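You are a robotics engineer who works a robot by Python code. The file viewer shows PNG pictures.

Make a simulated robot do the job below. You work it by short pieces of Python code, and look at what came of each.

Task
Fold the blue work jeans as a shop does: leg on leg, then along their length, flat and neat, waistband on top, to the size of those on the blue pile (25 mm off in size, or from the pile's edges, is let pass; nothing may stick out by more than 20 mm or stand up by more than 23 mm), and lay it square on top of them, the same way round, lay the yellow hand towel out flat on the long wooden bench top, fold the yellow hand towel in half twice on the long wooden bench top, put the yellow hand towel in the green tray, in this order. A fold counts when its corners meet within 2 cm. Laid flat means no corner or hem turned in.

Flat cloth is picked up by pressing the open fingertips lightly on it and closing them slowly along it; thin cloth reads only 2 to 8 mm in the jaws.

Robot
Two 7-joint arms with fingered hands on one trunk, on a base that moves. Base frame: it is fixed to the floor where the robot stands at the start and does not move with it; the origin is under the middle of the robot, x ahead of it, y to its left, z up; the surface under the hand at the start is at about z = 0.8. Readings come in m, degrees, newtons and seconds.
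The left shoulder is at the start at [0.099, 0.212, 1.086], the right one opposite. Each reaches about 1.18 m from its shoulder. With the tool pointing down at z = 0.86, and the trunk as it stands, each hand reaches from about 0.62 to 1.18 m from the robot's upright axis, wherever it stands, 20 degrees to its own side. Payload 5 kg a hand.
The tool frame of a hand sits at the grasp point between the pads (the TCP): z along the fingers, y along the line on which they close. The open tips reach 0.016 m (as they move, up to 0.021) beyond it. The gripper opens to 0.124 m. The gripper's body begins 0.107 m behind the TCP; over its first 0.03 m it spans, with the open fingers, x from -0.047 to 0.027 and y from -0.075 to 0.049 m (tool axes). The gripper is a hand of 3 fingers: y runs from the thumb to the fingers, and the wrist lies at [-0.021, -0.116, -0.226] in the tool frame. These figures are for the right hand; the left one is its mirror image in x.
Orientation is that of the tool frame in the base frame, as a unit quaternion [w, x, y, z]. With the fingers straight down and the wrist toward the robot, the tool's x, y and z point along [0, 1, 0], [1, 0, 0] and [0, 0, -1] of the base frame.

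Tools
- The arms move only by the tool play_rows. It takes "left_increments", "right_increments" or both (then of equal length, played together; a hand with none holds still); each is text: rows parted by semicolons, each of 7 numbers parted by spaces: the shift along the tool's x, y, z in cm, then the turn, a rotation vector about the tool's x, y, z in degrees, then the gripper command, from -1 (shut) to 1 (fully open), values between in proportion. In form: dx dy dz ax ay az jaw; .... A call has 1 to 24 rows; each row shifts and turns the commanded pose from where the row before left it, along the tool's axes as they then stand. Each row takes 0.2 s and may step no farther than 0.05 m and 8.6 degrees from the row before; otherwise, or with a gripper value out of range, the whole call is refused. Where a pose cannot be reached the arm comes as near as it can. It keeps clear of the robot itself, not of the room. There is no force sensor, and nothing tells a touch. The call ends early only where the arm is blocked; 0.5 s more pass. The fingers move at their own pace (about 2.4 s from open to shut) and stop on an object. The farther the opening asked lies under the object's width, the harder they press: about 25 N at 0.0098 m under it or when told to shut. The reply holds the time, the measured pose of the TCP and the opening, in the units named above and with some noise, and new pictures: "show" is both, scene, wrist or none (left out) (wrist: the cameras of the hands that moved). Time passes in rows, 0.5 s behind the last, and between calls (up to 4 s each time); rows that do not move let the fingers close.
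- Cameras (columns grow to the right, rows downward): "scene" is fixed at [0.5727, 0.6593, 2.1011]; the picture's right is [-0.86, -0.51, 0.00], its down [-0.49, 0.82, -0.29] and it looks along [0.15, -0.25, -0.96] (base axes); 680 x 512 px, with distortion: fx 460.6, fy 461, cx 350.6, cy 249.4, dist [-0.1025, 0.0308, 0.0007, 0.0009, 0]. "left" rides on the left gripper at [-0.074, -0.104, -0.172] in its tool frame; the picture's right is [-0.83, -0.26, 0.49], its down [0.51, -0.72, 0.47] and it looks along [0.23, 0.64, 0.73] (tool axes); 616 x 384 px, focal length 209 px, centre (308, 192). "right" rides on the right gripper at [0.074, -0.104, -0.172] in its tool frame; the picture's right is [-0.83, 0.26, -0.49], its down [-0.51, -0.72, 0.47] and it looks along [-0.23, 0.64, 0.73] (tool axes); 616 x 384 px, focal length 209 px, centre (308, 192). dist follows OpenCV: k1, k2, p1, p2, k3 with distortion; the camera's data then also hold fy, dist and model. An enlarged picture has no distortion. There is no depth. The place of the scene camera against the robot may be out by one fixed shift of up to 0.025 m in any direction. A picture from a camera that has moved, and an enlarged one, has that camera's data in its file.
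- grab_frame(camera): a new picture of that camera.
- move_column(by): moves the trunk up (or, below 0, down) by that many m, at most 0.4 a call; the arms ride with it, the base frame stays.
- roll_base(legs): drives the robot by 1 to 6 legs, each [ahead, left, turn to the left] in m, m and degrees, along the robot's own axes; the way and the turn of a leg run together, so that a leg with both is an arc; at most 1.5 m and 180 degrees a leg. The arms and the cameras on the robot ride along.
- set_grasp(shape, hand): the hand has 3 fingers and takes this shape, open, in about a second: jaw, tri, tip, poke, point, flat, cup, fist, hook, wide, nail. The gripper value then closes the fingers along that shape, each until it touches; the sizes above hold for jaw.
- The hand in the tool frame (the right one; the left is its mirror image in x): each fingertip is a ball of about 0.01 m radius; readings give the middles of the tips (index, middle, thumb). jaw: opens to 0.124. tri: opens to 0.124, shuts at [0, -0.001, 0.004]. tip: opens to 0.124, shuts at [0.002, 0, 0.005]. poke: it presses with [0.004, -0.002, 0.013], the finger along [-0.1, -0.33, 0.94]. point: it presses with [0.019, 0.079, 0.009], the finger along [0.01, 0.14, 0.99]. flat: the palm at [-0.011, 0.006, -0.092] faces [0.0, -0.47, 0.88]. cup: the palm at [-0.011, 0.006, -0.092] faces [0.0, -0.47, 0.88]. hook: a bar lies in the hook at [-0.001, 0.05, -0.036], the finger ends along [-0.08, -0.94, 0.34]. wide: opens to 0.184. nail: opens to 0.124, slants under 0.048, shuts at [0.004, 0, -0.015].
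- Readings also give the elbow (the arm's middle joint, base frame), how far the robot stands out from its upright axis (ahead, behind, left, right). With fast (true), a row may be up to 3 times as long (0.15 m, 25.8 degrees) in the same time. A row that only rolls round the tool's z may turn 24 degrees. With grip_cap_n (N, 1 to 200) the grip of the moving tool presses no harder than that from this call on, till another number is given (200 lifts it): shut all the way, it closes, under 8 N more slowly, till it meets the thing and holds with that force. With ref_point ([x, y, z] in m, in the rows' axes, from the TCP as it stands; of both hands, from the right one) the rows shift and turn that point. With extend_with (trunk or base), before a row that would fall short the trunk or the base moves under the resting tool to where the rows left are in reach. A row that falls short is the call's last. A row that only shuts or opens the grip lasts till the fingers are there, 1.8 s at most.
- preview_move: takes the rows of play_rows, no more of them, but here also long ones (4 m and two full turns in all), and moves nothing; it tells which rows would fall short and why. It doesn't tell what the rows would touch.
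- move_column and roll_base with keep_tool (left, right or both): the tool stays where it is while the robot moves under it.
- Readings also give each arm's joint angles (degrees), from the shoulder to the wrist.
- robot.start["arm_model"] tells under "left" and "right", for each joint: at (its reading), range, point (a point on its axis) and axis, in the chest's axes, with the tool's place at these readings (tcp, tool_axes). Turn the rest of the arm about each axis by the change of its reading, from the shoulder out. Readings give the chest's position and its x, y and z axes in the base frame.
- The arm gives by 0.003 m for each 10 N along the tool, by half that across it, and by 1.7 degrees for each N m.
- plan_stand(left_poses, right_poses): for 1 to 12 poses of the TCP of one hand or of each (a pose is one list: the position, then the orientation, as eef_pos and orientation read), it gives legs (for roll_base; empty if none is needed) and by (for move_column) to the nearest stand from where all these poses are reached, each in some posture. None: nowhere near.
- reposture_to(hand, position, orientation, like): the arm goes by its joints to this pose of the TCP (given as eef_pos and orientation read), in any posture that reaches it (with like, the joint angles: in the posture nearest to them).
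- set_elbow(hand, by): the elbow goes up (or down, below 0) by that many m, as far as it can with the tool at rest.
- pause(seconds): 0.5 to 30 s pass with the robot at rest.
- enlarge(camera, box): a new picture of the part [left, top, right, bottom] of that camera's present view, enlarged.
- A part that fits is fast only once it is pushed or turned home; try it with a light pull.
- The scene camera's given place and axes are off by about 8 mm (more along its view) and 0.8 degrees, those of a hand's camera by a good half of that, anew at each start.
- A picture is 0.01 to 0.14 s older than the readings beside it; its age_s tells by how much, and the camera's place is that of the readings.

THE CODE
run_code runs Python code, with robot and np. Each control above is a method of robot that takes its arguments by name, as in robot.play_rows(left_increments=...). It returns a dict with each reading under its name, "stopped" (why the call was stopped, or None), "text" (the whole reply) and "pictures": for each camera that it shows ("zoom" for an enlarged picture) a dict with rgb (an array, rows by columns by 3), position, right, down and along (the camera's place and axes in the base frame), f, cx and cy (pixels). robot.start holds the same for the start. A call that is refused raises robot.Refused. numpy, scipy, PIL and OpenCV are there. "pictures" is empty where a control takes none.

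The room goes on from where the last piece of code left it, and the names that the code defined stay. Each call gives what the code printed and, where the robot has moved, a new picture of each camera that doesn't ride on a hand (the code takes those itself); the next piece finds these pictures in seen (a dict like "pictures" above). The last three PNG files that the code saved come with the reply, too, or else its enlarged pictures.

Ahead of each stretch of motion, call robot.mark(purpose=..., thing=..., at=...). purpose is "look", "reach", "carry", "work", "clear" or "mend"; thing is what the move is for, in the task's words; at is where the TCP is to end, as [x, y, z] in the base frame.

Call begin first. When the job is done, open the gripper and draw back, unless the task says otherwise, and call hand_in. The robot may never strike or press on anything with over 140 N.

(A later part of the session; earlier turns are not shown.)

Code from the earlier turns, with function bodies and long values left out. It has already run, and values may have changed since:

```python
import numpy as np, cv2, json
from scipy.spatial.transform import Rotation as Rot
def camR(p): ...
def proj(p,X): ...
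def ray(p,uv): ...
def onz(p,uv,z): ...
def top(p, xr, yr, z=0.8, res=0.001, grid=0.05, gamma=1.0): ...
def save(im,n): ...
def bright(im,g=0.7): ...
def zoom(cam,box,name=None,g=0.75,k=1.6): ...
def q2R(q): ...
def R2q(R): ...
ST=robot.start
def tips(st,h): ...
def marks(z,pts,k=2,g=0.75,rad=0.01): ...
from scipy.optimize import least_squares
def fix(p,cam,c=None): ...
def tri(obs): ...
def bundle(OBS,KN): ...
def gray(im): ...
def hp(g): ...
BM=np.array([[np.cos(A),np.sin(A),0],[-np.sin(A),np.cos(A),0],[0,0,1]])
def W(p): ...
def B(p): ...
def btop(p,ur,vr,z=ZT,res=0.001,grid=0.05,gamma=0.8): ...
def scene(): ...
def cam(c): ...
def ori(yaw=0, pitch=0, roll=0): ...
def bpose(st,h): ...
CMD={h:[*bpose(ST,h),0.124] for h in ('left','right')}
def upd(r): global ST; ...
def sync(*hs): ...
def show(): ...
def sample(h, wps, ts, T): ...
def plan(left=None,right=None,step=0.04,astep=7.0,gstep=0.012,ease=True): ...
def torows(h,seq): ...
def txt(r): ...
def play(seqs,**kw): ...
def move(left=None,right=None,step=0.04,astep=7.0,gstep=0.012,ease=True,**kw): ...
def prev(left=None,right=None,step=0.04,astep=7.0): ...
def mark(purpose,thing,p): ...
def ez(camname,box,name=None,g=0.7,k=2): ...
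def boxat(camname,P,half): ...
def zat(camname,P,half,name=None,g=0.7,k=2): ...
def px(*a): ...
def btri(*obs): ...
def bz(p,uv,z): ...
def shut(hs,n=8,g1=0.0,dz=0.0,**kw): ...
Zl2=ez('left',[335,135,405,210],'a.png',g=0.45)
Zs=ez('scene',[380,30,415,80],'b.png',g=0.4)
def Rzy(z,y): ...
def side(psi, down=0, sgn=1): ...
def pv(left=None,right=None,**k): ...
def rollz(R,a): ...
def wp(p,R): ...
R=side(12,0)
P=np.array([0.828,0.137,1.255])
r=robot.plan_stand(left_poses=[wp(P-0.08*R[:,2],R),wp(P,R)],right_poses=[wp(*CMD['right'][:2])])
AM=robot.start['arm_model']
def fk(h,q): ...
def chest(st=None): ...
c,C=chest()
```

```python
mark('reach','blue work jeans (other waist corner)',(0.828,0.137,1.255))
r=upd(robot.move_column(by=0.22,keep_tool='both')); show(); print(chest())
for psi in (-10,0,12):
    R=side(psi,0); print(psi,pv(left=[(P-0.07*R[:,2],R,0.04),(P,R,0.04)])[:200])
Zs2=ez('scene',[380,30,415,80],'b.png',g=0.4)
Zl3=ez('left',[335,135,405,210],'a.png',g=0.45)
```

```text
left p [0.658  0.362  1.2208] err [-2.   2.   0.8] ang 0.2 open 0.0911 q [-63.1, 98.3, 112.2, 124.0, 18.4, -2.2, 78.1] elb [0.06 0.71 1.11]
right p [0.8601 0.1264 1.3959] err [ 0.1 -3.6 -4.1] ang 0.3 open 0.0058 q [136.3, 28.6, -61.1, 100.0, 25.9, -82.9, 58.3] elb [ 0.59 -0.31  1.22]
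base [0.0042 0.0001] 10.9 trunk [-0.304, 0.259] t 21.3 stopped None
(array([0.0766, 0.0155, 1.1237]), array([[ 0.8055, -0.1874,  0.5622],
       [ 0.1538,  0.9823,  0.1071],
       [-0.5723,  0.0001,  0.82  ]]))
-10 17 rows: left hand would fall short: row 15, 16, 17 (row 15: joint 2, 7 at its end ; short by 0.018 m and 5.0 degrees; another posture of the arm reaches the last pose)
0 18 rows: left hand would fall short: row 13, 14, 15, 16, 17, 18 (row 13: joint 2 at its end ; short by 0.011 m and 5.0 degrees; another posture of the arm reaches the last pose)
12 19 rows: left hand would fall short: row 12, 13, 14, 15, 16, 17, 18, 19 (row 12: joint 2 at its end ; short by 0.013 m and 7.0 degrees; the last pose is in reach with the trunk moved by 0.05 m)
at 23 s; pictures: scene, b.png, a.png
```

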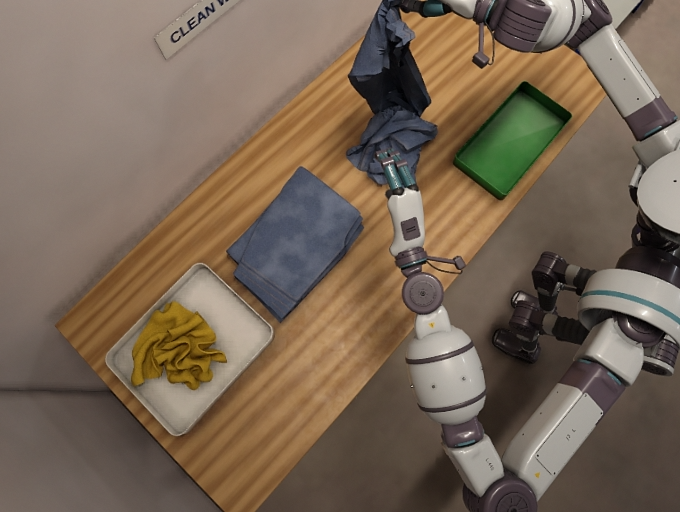

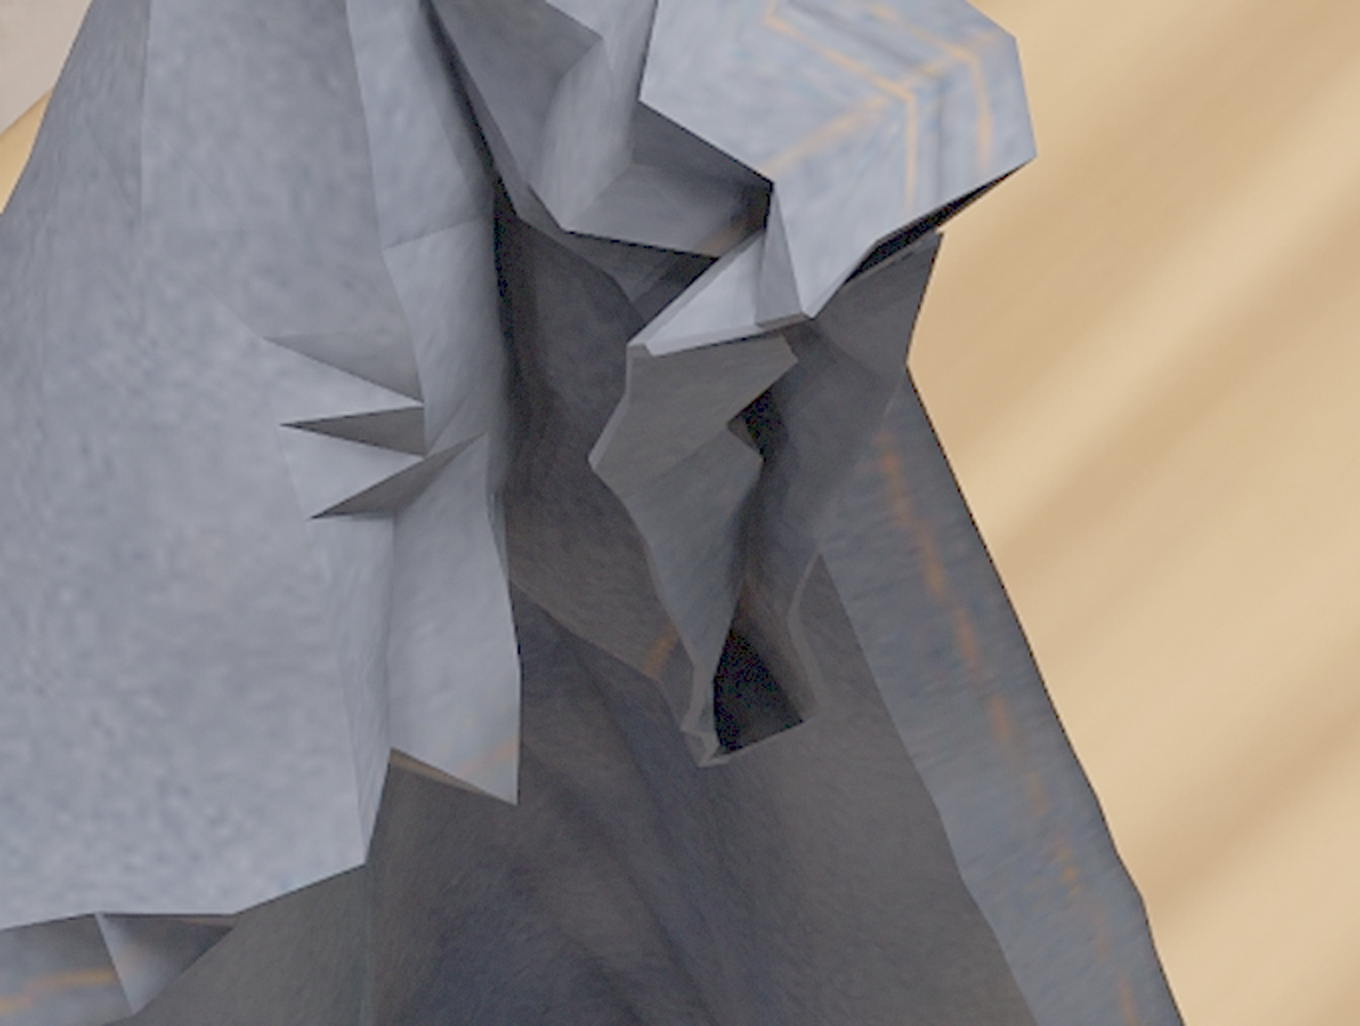

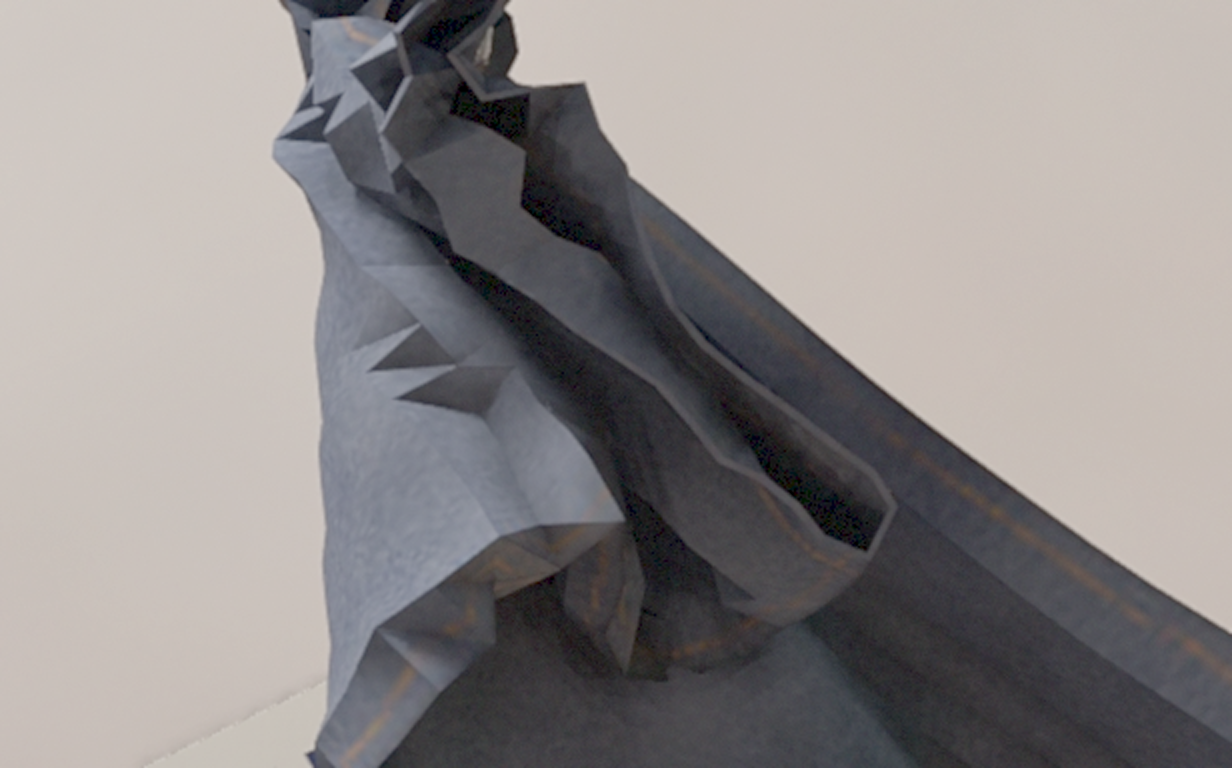

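```python
print(r['text'][:400])
def lims(h): return np.array(AM[h]['range'])
def ik(h,p,R,q0,ch=None,wq=0.002,qref=None):
    c,C=ch or chest(); pt=C.T@(np.array(p)-c); Rt=C.T@R; lo,hi=lims(h).T; mid=(lo+hi)/2; half=(hi-lo)/2
    def res(q):
        pp,RR,_=fk(h,q); r=np.r_[(pp-pt)*10,Rot.from_matrix(Rt.T@RR).as_rotvec()*2]
        return np.r_[r,0.02*((q-mid)/half)**3, wq*np.radians(q-(q0 if qref is None else qref))]
    s=least_squares(res,np.clip(q0,lo+0.5,hi-0.5),bounds=(lo,hi),x_scale=30,max_nfev=60)
    q=s.x; return q,np.linalg.norm(s.fun[:6]),np.minimum(q-lo,hi-q).min()
def iks(h,p,R,ch=None,n=12,seed=0):
    rg=np.random.default_rng(seed); lo,hi=lims(h).T; out=[]
    for i in range(n):
        q,e,m=ik(h,p,R,lo+(hi-lo)*rg.random(7),ch,wq=0)
        if e<0.02 and not any(np.abs(q-o[0]).max()<15 for o in out): out.append((q,e,m))
    return sorted(out,key=lambda o:-o[2])
c,C=chest()
for psi in (0,12):
    R=side(psi,0)
    for q,e,m in iks('left',P,R): print(psi,q.round(0),round(e,3),round(m),(c+C@fk('left',q)[2][3]).round(2))
```

```text
clock: 21.3
left_eef_pos: [0.7142, 0.2323, 1.2208]
left_orientation: [0.488, 0.767, 0.352, 0.225]
left_opening: 0.0911
left_shape: jaw
left_fingertips: [[-0.0084, 0.053, 0.0048], [0.0146, 0.0547, 0.005], [-0.0004, -0.0553, 0.0042]]
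left_joint angles: [-63.1, 98.3, 112.2, 124.0, 18.4, -2.2, 78.1]
left_elbow: [0.1955, 0.6806, 1.1123]
left hand out of reach, approached as far as the arm can: row 1
ri
0 [ 90.  -7. -34. 108. -46. -95. 121.] 0.0 16 [0.47 0.23 0.87]
0 [ 89.  -9. -33. 108. 132.  93. -61.] 0.0 14 [0.46 0.21 0.86]
0 [ 159.   17. -113.  108.   34. -105. -160.] 0.0 10 [0.42 0.4  1.36]
0 [ 158.   17. -111.  108. -147.  106.   19.] 0.0 9 [0.43 0.41 1.35]
12 [  91.  -11.  -35.  101.  -59. -100.  122.] 0.0 12 [0.47 0.19 0.88]
12 [ 91. -12. -34. 101. 119.  99. -58.] 0.0 11 [0.47 0.18 0.88]
12 [ 163.    8. -118.  101.   46. -111. -154.] 0.0 4 [0.43 0.34 1.39]
12 [ 162.    9. -118.  101. -134.  112.   25.] 0.0 3 [0.43 0.34 1.39]
at 23 s; pictures: none, as the robot has not moved
```

```python
def ike(h,p,R,q0,ez_,ch=None):
    c,C=ch or chest(); pt=C.T@(np.array(p)-c); Rt=C.T@R; lo,hi=lims(h).T
    def res(q):
        pp,RR,pts=fk(h,q); return np.r_[(pp-pt)*10,Rot.from_matrix(Rt.T@RR).as_rotvec()*2,((c+C@pts[3])[2]-ez_)*1.0]
    s=least_squares(res,np.clip(q0,lo+0.5,hi-0.5),bounds=(lo,hi),x_scale=30,max_nfev=80)
    q=s.x; return q,np.linalg.norm(s.fun[:6]),np.minimum(q-lo,hi-q).min(),c+C@fk(h,q)[2][3]
for psi in (-10,0,10):
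  R=side(psi,0)
  for off in (0.09,0):
    q=np.array([90,-7,-34,108,-46,-95,121.])
    for e in (0.95,1.0,1.05,1.1):
        q,er,m,el=ike('left',P-off*R[:,2],R,q,e); print(psi,off,q.round(0),round(er,3),round(m),el.round(2))
save(cv2.resize(bright(scene()['rgb'],0.55)[150:480,420:680],None,fx=3,fy=3,interpolation=cv2.INTER_CUBIC),'a.png')
```

```text
-10 0.09 [ 102.   16.  -49.  126.  -19. -111.  137.] 0.0 4 [0.46 0.42 0.95]
-10 0.09 [ 108.   21.  -56.  126.  -12. -113.  145.] 0.0 2 [0.46 0.45 1.  ]
-10 0.09 [ 115.   25.  -63.  126.   -5. -114.  154.] 0.0 1 [0.46 0.48 1.05]
-10 0.09 [ 122.   28.  -70.  126.    1. -114.  161.] 0.0 1 [0.45 0.5  1.1 ]
-10 0 [ 102.   12.  -48.  113.  -20. -101.  138.] 0.0 14 [0.48 0.38 0.95]
-10 0 [ 109.   17.  -56.  113.  -13. -103.  147.] 0.0 12 [0.48 0.42 1.  ]
-10 0 [ 115.   21.  -64.  113.   -7. -104.  155.] 0.0 11 [0.47 0.45 1.05]
-10 0 [ 122.   23.  -71.  113.   -0. -105.  162.] 0.0 10 [0.47 0.47 1.1 ]
0 0.09 [  98.    6.  -48.  121.  -36. -115.  128.] 0.006 0 [0.48 0.33 0.92]
0 0.09 [  99.    7.  -48.  121.  -36. -115.  128.] 0.018 0 [0.48 0.34 0.92]
0 0.09 [  99.    7.  -48.  121.  -35. -115.  129.] 0.029 0 [0.48 0.34 0.93]
0 0.09 [ 100.    8.  -49.  121.  -34. -115.  130.] 0.042 0 [0.48 0.35 0.93]
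0 0 [ 102.    7.  -49.  108.  -30. -107.  136.] 0.0 8 [0.49 0.34 0.95]
0 0 [ 109.   12.  -57.  108.  -22. -111.  145.] 0.0 4 [0.49 0.38 1.  ]
0 0 [ 115.   16.  -64.  108.  -14. -114.  153.] 0.0 1 [0.49 0.41 1.05]
0 0 [ 122.   18.  -72.  108.   -6. -115.  161.] 0.0 0 [0.49 0.43 1.1 ]
10 0.09 [  95.   -4.  -45.  114.  -54. -115.  121.] 0.006 0 [0.48 0.25 0.9 ]
10 0.09 [  95.   -4.  -46.  114.  -54. -115.  121.] 0.011 0 [0.48 0.25 0.9 ]
10 0.09 [  95.   -3.  -46.  114.  -54. -115.  121.] 0.017 0 [0.48 0.25 0.9 ]
10 0.09 [  95.   -3.  -46.  114.  -53. -115.  121.] 0.023 0 [0.48 0.25 0.9 ]
10 0 [ 102.    2.  -49.  102.  -41. -113.  134.] 0.0 2 [0.5  0.3  0.95]
10 0 [ 105.    4.  -53.  102.  -36. -115.  138.] 0.006 0 [0.5  0.32 0.97]
10 0 [ 106.    5.  -53.  102.  -36. -115.  138.] 0.017 0 [0.5  0.32 0.97]
10 0 [ 106.    5.  -54.  102.  -35. -115.  139.] 0.029 0 [0.5  0.33 0.98]
at 23 s; pictures: a.png
```

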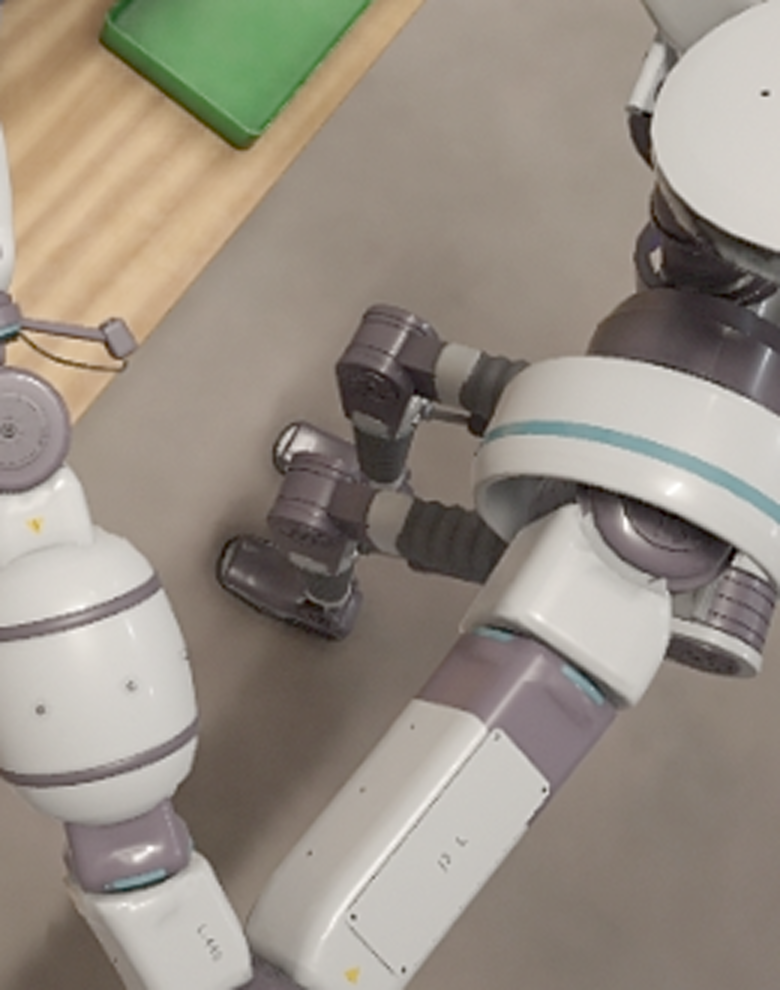

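```python
def chest_at(u,v,hd,dz=0.0):
    # predicted chest for a stand (bench frame) and a trunk change
    c,C=chest(); b=B([*ST['robot x, y, heading'][:2],0]); h0=ST['robot x, y, heading'][2]+10.8
    Rz=Rot.from_euler('z',hd-h0,degrees=True).as_matrix()
    return np.array([u,v,0])+Rz@(c-b)+[0,0,dz], Rz@C@Rot.from_euler('y',-dz*47,degrees=True).as_matrix()
def legto(u,v,hd):
    b=B([*ST['robot x, y, heading'][:2],0]); h0=ST['robot x, y, heading'][2]+10.8
    d=Rot.from_euler('z',-h0,degrees=True).apply([u-b[0],v-b[1],0]); a=np.radians(hd-h0)
    if abs(a)>1e-4:
        V=np.array([[np.sin(a),-(1-np.cos(a))],[1-np.cos(a),np.sin(a)]])/a; d=np.linalg.solve(V,d[:2])
    return [float(d[0]),float(d[1]),float(hd-h0)]
for stand in ((-0.2,0.0,0),(-0.2,0.05,0),(-0.22,0.1,0)):
  ch=chest_at(*stand)
  q,e,m=ik('right',*CMD['right'][:2],np.array(ST['right_joint angles']),ch); print(stand,'right',q.round(0),round(e,3),round(m))
  for psi in (0,10):
    R=side(psi,0)
    for off in (0.09,0):
      q=np.array([90,-7,-34,108,-46,-95,121.])
      for e in (1.0,1.08):
        q,er,m,el=ike('left',P-off*R[:,2],R,q,e,ch); print('  ',psi,off,q.round(0),round(er,3),round(m),el.round(2))
```

```text
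(-0.2, 0.0, 0) right [135.   2. -55.  54.  22. -53.  42.] 0.0 25
   0 0.09 [ 108.   20.  -52.   97.  -22. -102.  146.] 0.0 13 [0.34 0.35 1.  ]
   0 0.09 [ 119.   26.  -67.   97.   -9. -105.  159.] 0.0 10 [0.33 0.4  1.08]
   0 0 [108.  14. -46.  81. -27. -90. 146.] 0.0 25 [0.35 0.3  1.  ]
   0 0 [119.  21. -65.  81. -11. -94. 159.] 0.0 13 [0.35 0.35 1.08]
   10 0.09 [ 108.   13.  -51.   90.  -32. -108.  144.] 0.0 7 [0.35 0.29 1.  ]
   10 0.09 [ 119.   19.  -67.   90.  -15. -114.  157.] 0.0 1 [0.35 0.34 1.08]
   10 0 [108.   7. -43.  74. -37. -95. 145.] 0.0 20 [0.36 0.25 1.  ]
   10 0 [ 119.   15.  -64.   74.  -17. -101.  158.] 0.0 14 [0.36 0.3  1.08]
(-0.2, 0.05, 0) right [132.   6. -51.  58.  23. -54.  38.] 0.0 29
   0 0.09 [ 108.   15.  -52.   94.  -25. -104.  146.] 0.0 11 [0.35 0.36 1.  ]
   0 0.09 [ 119.   21.  -68.   94.  -11. -107.  158.] 0.0 8 [0.35 0.4  1.08]
   0 0 [108.   8. -46.  78. -30. -91. 146.] 0.0 24 [0.36 0.31 1.  ]
   0 0 [119.  15. -65.  78. -13. -96. 159.] 0.0 13 [0.36 0.36 1.08]
   10 0.09 [ 109.    8.  -51.   86.  -36. -109.  144.] 0.0 6 [0.36 0.3  1.  ]
   10 0.09 [ 119.   14.  -67.   86.  -18. -115.  156.] 0.001 0 [0.36 0.34 1.08]
   10 0 [108.   1. -41.  70. -42. -95. 145.] 0.0 20 [0.36 0.25 1.  ]
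   10 0 [ 119.    9.  -64.   70.  -20. -102.  158.] 0.0 13 [0.37 0.31 1.08]
(-0.22, 0.1, 0) right [131.   8. -48.  57.  25. -52.  33.] 0.0 31
   0 0.09 [ 109.    8.  -51.   87.  -29. -102.  146.] 0.0 13 [0.34 0.35 1.  ]
   0 0.09 [ 119.   14.  -67.   87.  -13. -106.  158.] 0.0 9 [0.34 0.4  1.08]
   0 0 [108.  -0. -41.  70. -37. -87. 145.] 0.0 23 [0.34 0.29 1.  ]
   0 0 [119.   8. -64.  70. -17. -94. 158.] 0.0 14 [0.35 0.35 1.08]
   10 0.09 [ 109.    0.  -49.   78.  -41. -106.  144.] 0.0 9 [0.34 0.29 1.  ]
   10 0.09 [ 119.    7.  -66.   78.  -20. -113.  157.] 0.0 2 [0.35 0.34 1.08]
   10 0 [107. -10. -31.  60. -55. -88. 144.] 0.0 13 [0.33 0.21 1.  ]
   10 0 [119.   1. -60.  60. -25. -99. 158.] 0.0 14 [0.35 0.29 1.08]
at 23 s; pictures: none, as the robot has not moved
```

```python
mark('reach','blue work jeans (other waist corner)',(0.828,0.137,1.255))
leg=legto(-0.2,0.08,0); print(leg)
r=upd(robot.roll_base(legs=[leg],keep_tool='right')); print(r['text'][-500:]); sync('left'); show()
Pp=np.array([0.68,0.17,1.255]); Rp=side(-5,0)
q,er,m,el=ike('left',Pp,Rp,np.array([108,15,-50,95,-25,-104,146.]),1.0); print(q.round(0),er,m,el)
```

```text
[-0.19594047472568005, 0.09909780960177283, -10.9]
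pening: 0.0059
right_shape: jaw
right_fingertips: [[0.0066, 0.0138, 0.0055], [-0.015, 0.0123, 0.0037], [0.0012, -0.0073, 0.0026]]
right_joint angles: [135.8, 12.2, -61.8, 61.4, 29.3, -51.7, 44.5]
right_elbow: [0.3075, -0.2673, 1.2214]
trunk travel left (down, up): [-0.305, 0.259]
robot x, y, heading: [-0.1864, 0.1187, -11.2]
stands out: [1.096, 0.292, 0.764, 0.379]
chest position: [-0.1071, 0.1035, 1.1252]
chest axes: [[0.8062, -0.1565, -0.5705], [0.1906, 0.9817, 0.0], [0.5601, -0.1087, 0.8213]]
left p [0.5142 0.3119 1.2198] err [0. 0. 0.] ang 0.0 open 0.0911 q [-65.3, 98.3, 114.0, 124.0, 17.8, -2.2, 78.4] elb [-0.01  0.76  1.11]
right p [0.8633 0.1264 1.3978] err [ 3.3 -3.6 -2.2] ang 0.2 open 0.0059 q [135.8, 12.2, -61.8, 61.4, 29.3, -51.7, 44.5] elb [ 0.35 -0.2   1.22]
base [-0.2053  0.0817] -0.3999999999999986 trunk [-0.305, 0.259] t 27.9 stopped None
[ 108.   21.  -54.  107.  -20. -107.  146.] 7.094656771943877e-10 7.726925353155266 [0.3366 0.4347 1.    ]
at 28 s; pictures: scene
```

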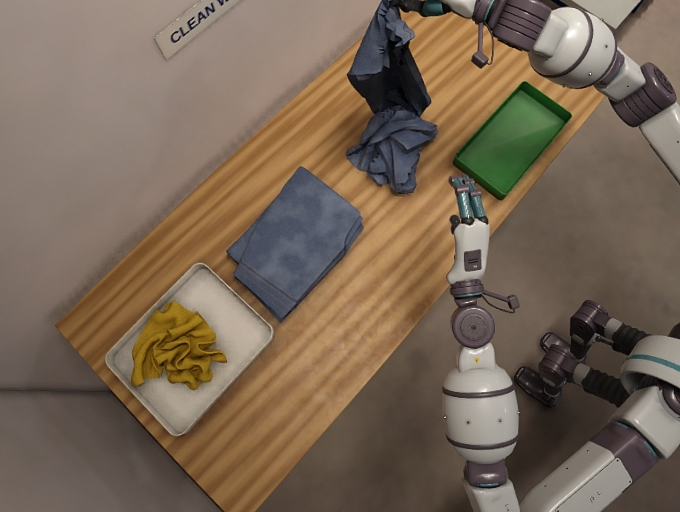

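```python
def jpath(h,q1,n=9):
    c,C=chest(); q0=np.array(ST[h+'_joint angles']); out=[]
    for t in np.linspace(0,1,n):
        p,R,pts=fk(h,q0+(q1-q0)*t); out.append(np.r_[c+C@p,c+C@pts[3],c+C@pts[5]])
    return np.array(out)
def repost(h,p,R,like=None):
    kw={} if like is None else {'like':[float(v) for v in like]}
    r=upd(robot.reposture_to(hand=h,position=[float(v) for v in W(p)],orientation=R2q(BM@R),**kw))
    CMD[h][0]=np.array(p,float); CMD[h][1]=R
    return r
J=jpath('left',q); print(J.round(2))
if J[:,2].min()>0.95 and J[:,0].max()<0.75 and J[:,5].min()>0.93:
    try:
        repost('left',Pp,Rp,q); show()
        Zl=zat('left',(0.82,0.14,1.27),0.09,'a.png',g=0.45)
        Zs=ez('scene',[375,25,425,85],'b.png',g=0.4)
    except robot.Refused as e: print('refused',e)
```

```text
[[ 0.51  0.31  1.22 -0.    0.76  1.11  0.34  0.49  1.21]
 [ 0.54  0.48  1.23 -0.08  0.77  1.12  0.3   0.58  1.22]
 [ 0.52  0.66  1.21 -0.15  0.77  1.07  0.26  0.66  1.19]
 [ 0.49  0.78  1.14 -0.17  0.75  0.98  0.25  0.7   1.13]
 [ 0.5   0.81  1.04 -0.13  0.71  0.89  0.28  0.68  1.05]
 [ 0.58  0.73  0.97 -0.03  0.66  0.82  0.36  0.6   1.02]
 [ 0.67  0.56  1.    0.11  0.6   0.81  0.45  0.45  1.05]
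 [ 0.72  0.36  1.11  0.24  0.52  0.87  0.48  0.26  1.14]
 [ 0.68  0.17  1.26  0.34  0.43  1.    0.45  0.07  1.23]]
at 28 s; pictures: none, as the robot has not moved
```

```python
try:
    r=repost('left',Pp,Rp,q); show()
    Zl=zat('left',(0.82,0.14,1.27),0.09,'a.png',g=0.45)
    Zs=ez('scene',[375,25,425,85],'b.png',g=0.4)
except robot.Refused as e: print('refused',e)
```

```text
left p [0.6833 0.1803 1.2532] err [ 3.3 10.3 -1.8] ang 3.0 open 0.0911 q [-45.6, 147.8, 92.6, 108.5, 8.6, -106.4, 173.6] elb [0.31 0.51 1.19]
right p [0.862  0.1258 1.3972] err [ 2.  -4.2 -2.8] ang 0.5 open 0.0059 q [135.7, 12.3, -62.0, 61.5, 29.3, -51.7, 44.7] elb [ 0.35 -0.2   1.23]
base [-0.2055  0.0817] -0.3999999999999986 trunk [-0.305, 0.259] t 44.8 stopped None
at 48 s; pictures: scene, a.png, b.png
```

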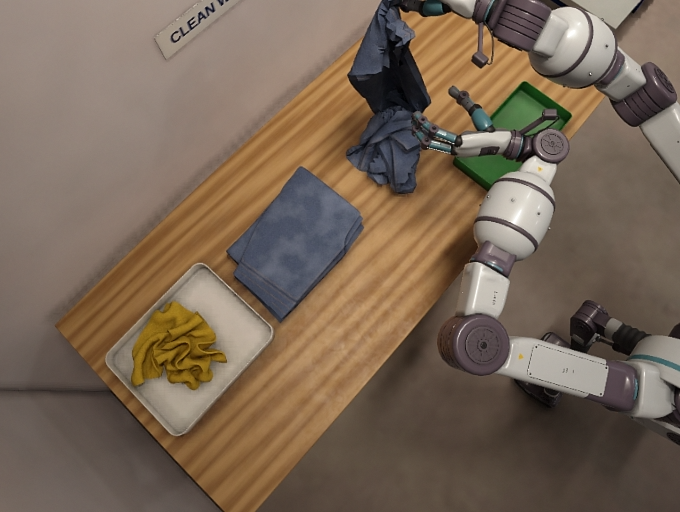

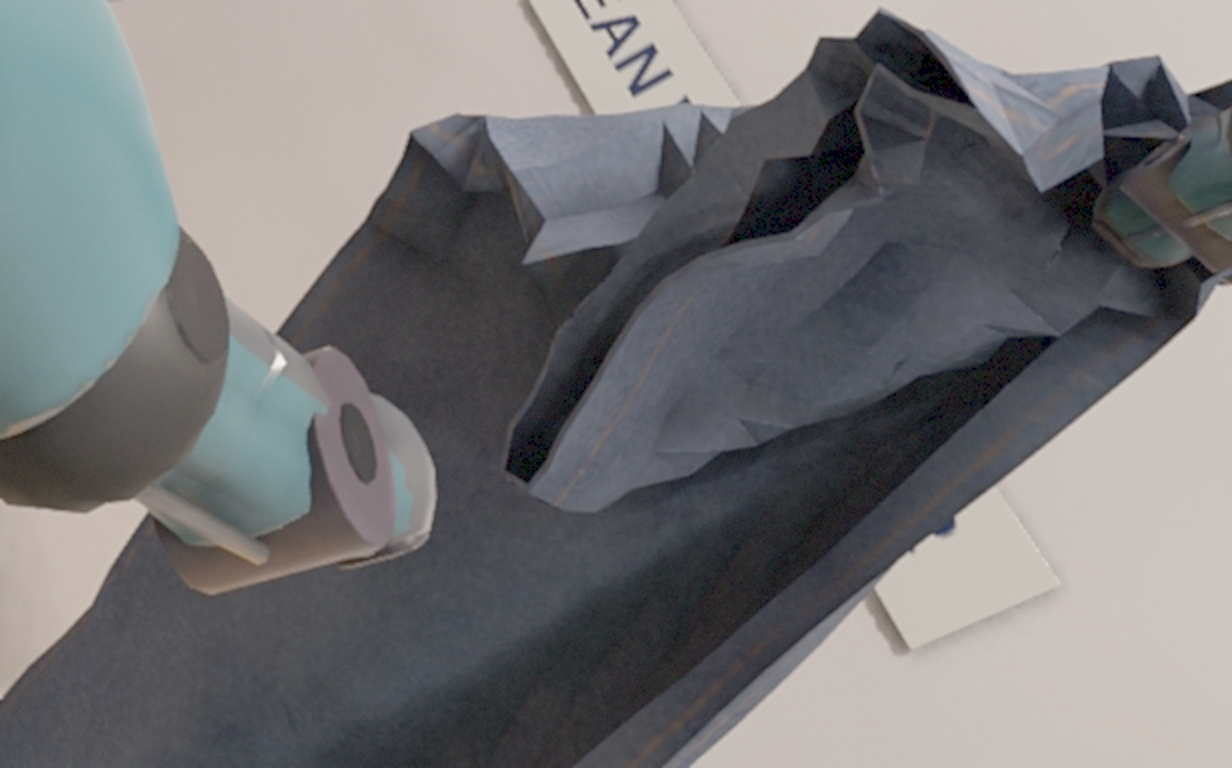

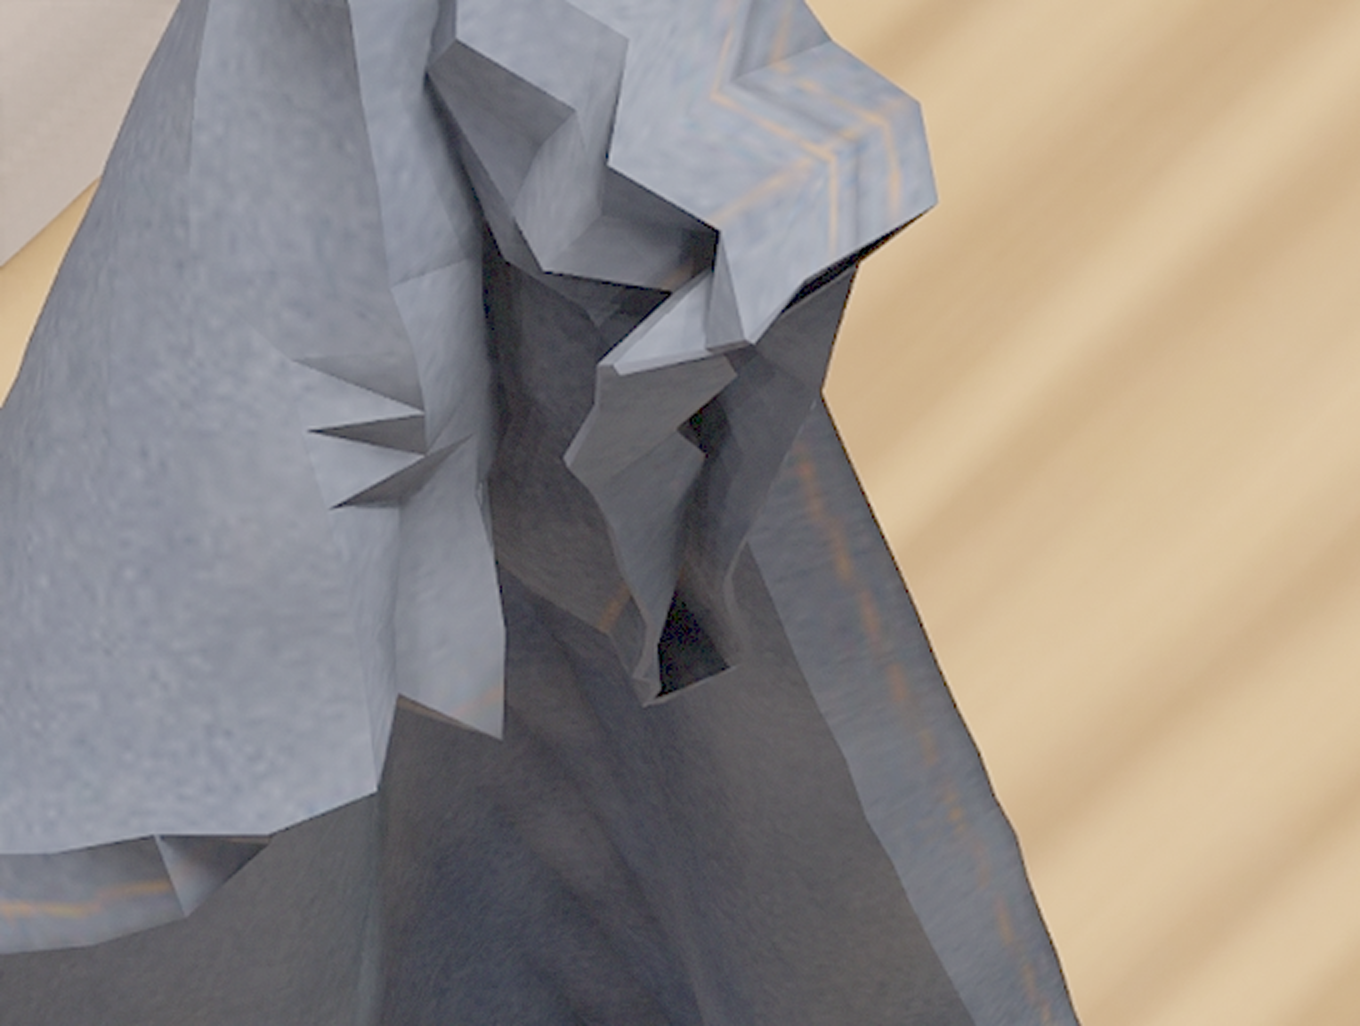

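```python
print(r['text'][-1200:])
c,C=chest()
def tcpq(h,q):
    c,C=chest(); p,R,pts=fk(h,q); return c+C@p,C@R
def jp2(h,q0,q1,n=9):
    c,C=chest(); out=[]
    for t in np.linspace(0,1,n):
        p,R,pts=fk(h,q0+(q1-q0)*t); out.append(np.r_[c+C@p,c+C@pts[3]])
    J=np.array(out); a,b=J[0,:3],J[-1,:3]; d=b-a; s=np.clip((J[:,:3]-a)@d/max(d@d,1e-9),0,1)
    return J,np.linalg.norm(J[:,:3]-a-s[:,None]*d,axis=1).max(),min(a[2],b[2])-J[:,2].min()
q0=np.array(ST['left_joint angles']); qt=q.copy()
qa=np.array([-50,90,100,118,0,-100,158.]); qb=np.array([110,90,-60,118,0,-100,158.])
for a,b in ((q0,qa),(qa,qb),(qb,qt)):
    J,dv,sk=jp2('left',a,b,5); print(J.round(2),round(dv,3),round(sk,3))
print(tcpq('left',qa)[1].round(2))
```

```text
clock: 44.8
left_eef_pos: [0.705, 0.0491, 1.2532]
left_orientation: [0.696, 0.122, 0.7, -0.104]
left_opening: 0.0911
left_shape: jaw
left_fingertips: [[-0.0084, 0.053, 0.0048], [0.0146, 0.0547, 0.005], [-0.0004, -0.0553, 0.0042]]
left_joint angles: [-45.6, 147.8, 92.6, 108.5, 8.6, -106.4, 173.6]
left_elbow: [0.3983, 0.4473, 1.1907]
right_eef_pos: [0.8703, -0.0379, 1.3972]
right_orientation: [0.304, 0.646, 0.634, 0.297]
right_opening: 0.0059
right_shape: jaw
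right_fingertips: [[0.0066, 0.0138, 0.0055], [-0.015, 0.0123, 0.0037], [0.0012, -0.0073, 0.0026]]
right_joint angles: [135.7, 12.3, -62.0, 61.5, 29.3, -51.7, 44.7]
right_elbow: [0.3084, -0.2674, 1.225]
trunk travel left (down, up): [-0.305, 0.259]
robot x, y, heading: [-0.1865, 0.1188, -11.2]
stands out: [1.096, 0.292, 0.51, 0.38]
chest position: [-0.1081, 0.1027, 1.1277]
chest axes: [[0.8071, -0.1566, -0.5692], [0.1906, 0.9817, 0.0001], [0.5588, -0.1085, 0.8222]]
[[ 0.68  0.18  1.25  0.31  0.52  1.19]
 [ 0.68  0.36  1.26  0.24  0.61  1.17]
 [ 0.63  0.53  1.27  0.15  0.69  1.15]
 [ 0.55  0.69  1.27  0.05  0.75  1.14]
 [ 0.44  0.82  1.27 -0.07  0.77  1.13]] 0.08 0.0
[[ 0.44  0.82  1.27 -0.07  0.77  1.13]
 [ 0.44  0.82  1.27 -0.07  0.77  1.13]
 [ 0.44  0.82  1.27 -0.07  0.77  1.13]
 [ 0.44  0.82  1.27 -0.07  0.77  1.13]
 [ 0.44  0.82  1.27 -0.07  0.77  1.13]] 0.0 0.0
[[ 0.44  0.82  1.27 -0.07  0.77  1.13]
 [ 0.56  0.68  1.26  0.06  0.74  1.09]
 [ 0.64  0.52  1.25  0.18  0.67  1.05]
 [ 0.68  0.35  1.25  0.28  0.56  1.02]
 [ 0.68  0.17  1.26  0.34  0.43  1.  ]] 0.089 0.01
[[-0.1  -0.58  0.81]
 [ 0.12  0.8   0.58]
 [-0.99  0.15 -0.01]]
at 48 s; pictures: none, as the robot has not moved
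```

```python
qa=np.array([-52,90,100,135,5,-45,150.]); qb=np.array([112,88,-64,135,5,-45,150.])
for a,b in ((q0,qa),(qa,qb),(qb,qt)):
    J,dv,sk=jp2('left',a,b,5); print(J.round(2),round(dv,3),round(sk,3))
pa,Ra=tcpq('left',qa)
robot.mark(purpose='mend',thing='left arm posture for the jeans waist corner',at=[float(v) for v in W(pa)])
try:
    r=repost('left',pa,Ra,qa); show()
    pb,Rb=tcpq('left',qb)
    if abs(ST['left_joint angles'][1]-90)<8:
        r=repost('left',pb,Rb,qb); show()
except robot.Refused as e: print('refused',e)
```

```text
[[ 0.68  0.18  1.25  0.31  0.52  1.19]
 [ 0.68  0.27  1.25  0.24  0.61  1.17]
 [ 0.64  0.34  1.25  0.15  0.69  1.15]
 [ 0.58  0.4   1.25  0.05  0.75  1.13]
 [ 0.5   0.43  1.24 -0.07  0.77  1.12]] 0.063 0.0
[[ 0.5   0.43  1.24 -0.07  0.77  1.12]
 [ 0.5   0.44  1.24 -0.07  0.77  1.12]
 [ 0.5   0.44  1.24 -0.07  0.77  1.12]
 [ 0.5   0.43  1.24 -0.06  0.77  1.11]
 [ 0.51  0.41  1.24 -0.06  0.77  1.12]] 0.005 0.002
[[ 0.51  0.41  1.24 -0.06  0.77  1.12]
 [ 0.59  0.38  1.27  0.08  0.73  1.09]
 [ 0.64  0.32  1.28  0.19  0.66  1.06]
 [ 0.68  0.25  1.28  0.28  0.56  1.03]
 [ 0.68  0.17  1.26  0.34  0.43  1.  ]] 0.067 0.0
left p [0.5018 0.434  1.2437] err [-0.1  0.7 -0.9] ang 0.4 open 0.0912 q [-66.9, 90.0, 115.5, 135.0, 5.6, -45.1, 149.2] elb [-0.07  0.77  1.12]
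right p [0.862  0.1259 1.3973] err [ 2.  -4.1 -2.7] ang 0.5 open 0.0058 q [136.0, 12.2, -61.7, 61.3, 29.3, -51.8, 44.4] elb [ 0.35 -0.2   1.22]
base [-0.2055  0.0817] -0.3999999999999986 trunk [-0.305, 0.259] t 61.1 stopped None
left p [0.5075 0.4133 1.2401] err [ 0.6 -0.5  0.7] ang 0.3 open 0.0912 q [-66.5, 92.0, 115.2, 135.0, 5.8, -45.4, 149.6] elb [-0.06  0.77  1.12]
right p [0.862  0.1259 1.3973] err [ 2.  -4.1 -2.7] ang 0.5 open 0.0058 q [136.2, 12.0, -61.3, 61.1, 29.4, -52.0, 44.0] elb [ 0.36 -0.2   1.22]
base [-0.2055  0.0817] -0.3999999999999986 trunk [-0.303, 0.26] t 71.7 stopped None
at 72 s; pictures: scene
```

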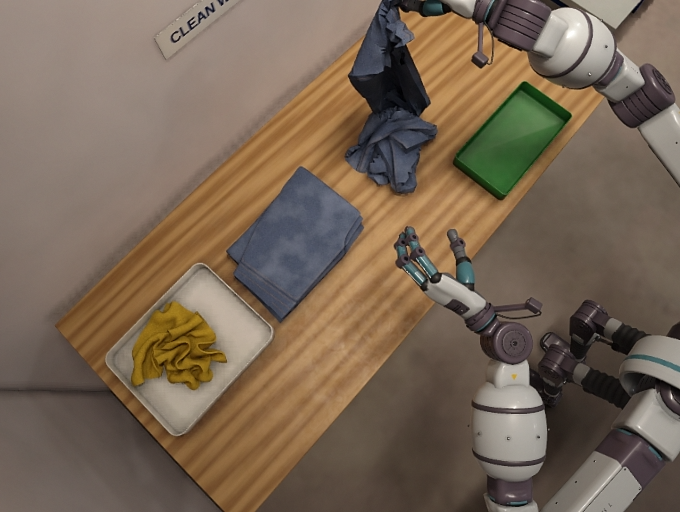

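```python
print(r['text']); print([k for k in r.keys()])
print([m for m in dir(robot) if not m.startswith('_')])
import inspect
for m in ('reposture_to','set_elbow'):
    try: print(inspect.signature(getattr(robot,m)), getattr(robot,m).__doc__)
    except Exception as e: print(e)
```

```text
clock: 71.7
left_eef_pos: [0.576, 0.3109, 1.2401]
left_orientation: [0.652, 0.443, 0.606, -0.11]
left_opening: 0.0912
left_shape: jaw
left_fingertips: [[-0.0084, 0.053, 0.0048], [0.0146, 0.0547, 0.005], [-0.0004, -0.0553, 0.0042]]
left_joint angles: [-66.5, 92.0, 115.2, 135.0, 5.8, -45.4, 149.6]
left_elbow: [0.0877, 0.7667, 1.1158]
right_eef_pos: [0.8703, -0.0378, 1.3973]
right_orientation: [0.304, 0.646, 0.634, 0.297]
right_opening: 0.0058
right_shape: jaw
right_fingertips: [[0.0066, 0.0138, 0.0055], [-0.015, 0.0123, 0.0037], [0.0012, -0.0073, 0.0026]]
right_joint angles: [136.2, 12.0, -61.3, 61.1, 29.4, -52.0, 44.0]
right_elbow: [0.3117, -0.2625, 1.2218]
trunk travel left (down, up): [-0.303, 0.26]
robot x, y, heading: [-0.1865, 0.1188, -11.2]
stands out: [1.095, 0.293, 0.771, 0.377]
chest position: [-0.107, 0.1025, 1.1211]
chest axes: [[0.8043, -0.1561, -0.5734], [0.1905, 0.9817, 0.0], [0.5629, -0.1093, 0.8193]]
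['stopped', 'text', 'clock', 'left_eef_pos', 'left_orientation', 'left_opening', 'left_shape', 'left_fingertips', 'left_joint angles', 'left_elbow', 'right_eef_pos', 'right_orientation', 'right_opening', 'right_shape', 'right_fingertips', 'right_joint angles', 'right_elbow', 'trunk travel left (down, up)', 'robot x, y, heading', 'stands out', 'chest position', 'chest axes', 'pictures']
['Refused', 'start']
(**given) None
(**given) None
at 72 s; pictures: none, as the robot has not moved
```

```python
sync('left')
qc=np.array([-55,76,104,133,5,-50,149.]); pc,Rc=tcpq('left',qc); print(pc)
robot.mark(purpose='mend',thing='left arm posture for the jeans waist corner',at=[float(v) for v in W(pc)])
move(left=[(pc,Rc,0.04)]); show()
r=upd(robot.set_elbow(hand='left',by=-0.2)); show(); print(r['text'][-300:])
```

```text
[0.4524 0.6211 1.2464]
left p [0.4515 0.6219 1.2464] err [-0.9  0.8  0. ] ang 0.5 open 0.0432 q [-46.5, 76.1, 97.3, 132.8, 6.2, -49.3, 145.9] elb [-0.19  0.76  1.1 ]
right p [0.8618 0.1258 1.3974] err [ 1.8 -4.2 -2.6] ang 0.5 open 0.0058 q [136.9, 12.0, -61.7, 60.8, 29.9, -51.9, 44.1] elb [ 0.36 -0.2   1.22]
base [-0.2055  0.0817] -0.3999999999999986 trunk [-0.3, 0.263] t 74.4 stopped None
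left p [0.451  0.6216 1.2452] err [-1.4  0.5 -1.2] ang 0.3 open 0.0406 q [31.7, 62.1, 37.4, 132.9, 18.3, -56.3, 108.8] elb [-0.09  0.72  0.9 ]
right p [0.8624 0.126  1.3968] err [ 2.4 -4.  -3.2] ang 0.3 open 0.0058 q [136.4, 12.0, -61.6, 61.0, 29.6, -51.9, 44.1] elb [ 0.36 -0.2   1.22]
base [-0.2055  0.0817] -0.3999999999999986 trunk [-0.3, 0.263] t 78.4 stopped None
ight_elbow: [0.3117, -0.2625, 1.2218]
trunk travel left (down, up): [-0.3, 0.263]
robot x, y, heading: [-0.1865, 0.1188, -11.2]
stands out: [1.096, 0.293, 0.736, 0.377]
chest position: [-0.1058, 0.1031, 1.1208]
chest axes: [[0.8036, -0.156, -0.5744], [0.1905, 0.9817, 0.0], [0.5639, -0.1094, 0.8186]]
at 79 s; pictures: scene
```

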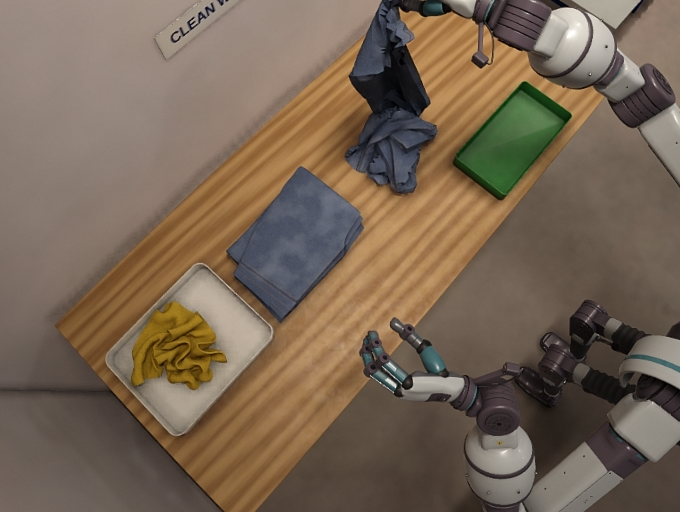

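```python
P=np.array([0.832,0.138,1.258]); Rg=side(5,0)
w=[((0.62,0.30,1.255),side(-8,0),0.04),(P-0.085*Rg[:,2],Rg,0.04)]
print(pv(left=w+[(P,Rg,0.04)]))
mark('reach','blue work jeans (other waist corner)',P)
move(left=w); show()
Zl=zat('left',(0.82,0.14,1.26),0.07,'a.png',g=0.45)
Zs=ez('scene',[375,25,425,85],'b.png',g=0.4)
```

```text
18 rows: left hand would fall short: row 14, 15, 16, 17, 18 (row 14: the arm would meet the other arm; short by 0.016 m and 1.0 degrees; another posture of the arm reaches the last pose)
!! clock: 84.1
left_eef_pos: [0.7342, 0.0309, 1.2533]
left_orientation: [0.704, 0.055, 0.706, -0.057]
left_opening: 0.0406
left_shape: jaw
left_fingertips: [[-0.0081, 0.0293, 0.0055], [0.0146, 0.0298, 0.0048], [0.0004, -0.031, 0.0045]]
left_joint angles: [103.4, 11.1, -45.4, 97.5, -33.7, -104.4, 138.3]
left_elbow: [0.4035, 0.2849, 0.96]
left hand out of reach, approached as far as the arm can: row 15 (row 15: the arm would meet the other arm; short by 0.031 m and 2.0 degrees)
right_eef_pos: [0.8702, -0.0376, 1.3974]
right_orientation: [0.303, 0.646, 0.635, 0.297]
right_opening: 0.0058
right_shape: jaw
right_fingertips: [[0.0066, 0.0138, 0.0055], [-0.015, 0.0123, 0.0037], [0.0012, -0.0073, 0.0026]]
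right_joint angles: [136.3, 12.1, -61.6, 61.1, 29.5, -51.9, 44.1]
right_elbow: [0.3117, -0.2625, 1.2218]
left joints allow a turn about the tool's z of: [190.0, -80.0]
trunk travel left (down, up): [-0.3, 0.263]
robot x, y, heading: [-0.1865, 0.1188, -11.2]
stands out: [1.095, 0.294, 0.363, 0.378]
chest position: [-0.1072, 0.1035, 1.1214]
chest axes: [[0.8042, -0.1561, -0.5736], [0.1905, 0.9817, -0.0001], [0.5631, -0.1092, 0.8192]]
left p [0.7154 0.1679 1.2533] err [-31.9  37.3  -4.7] ang 3.3 open 0.0406 q [103.4, 11.1, -45.4, 97.5, -33.7, -104.4, 138.3] elb [0.34 0.36 0.96]
right p [0.8618 0.1261 1.3974] err [ 1.8 -3.9 -2.6] ang 0.3 open 0.0058 q [136.3, 12.1, -61.6, 61.1, 29.5, -51.9, 44.1] elb [ 0.36 -0.2   1.22]
base [-0.2055  0.0817] -0.3999999999999986 trunk [-0.3, 0.263] t 84.1 stopped None
at 86 s; pictures: scene, a.png, b.png
```

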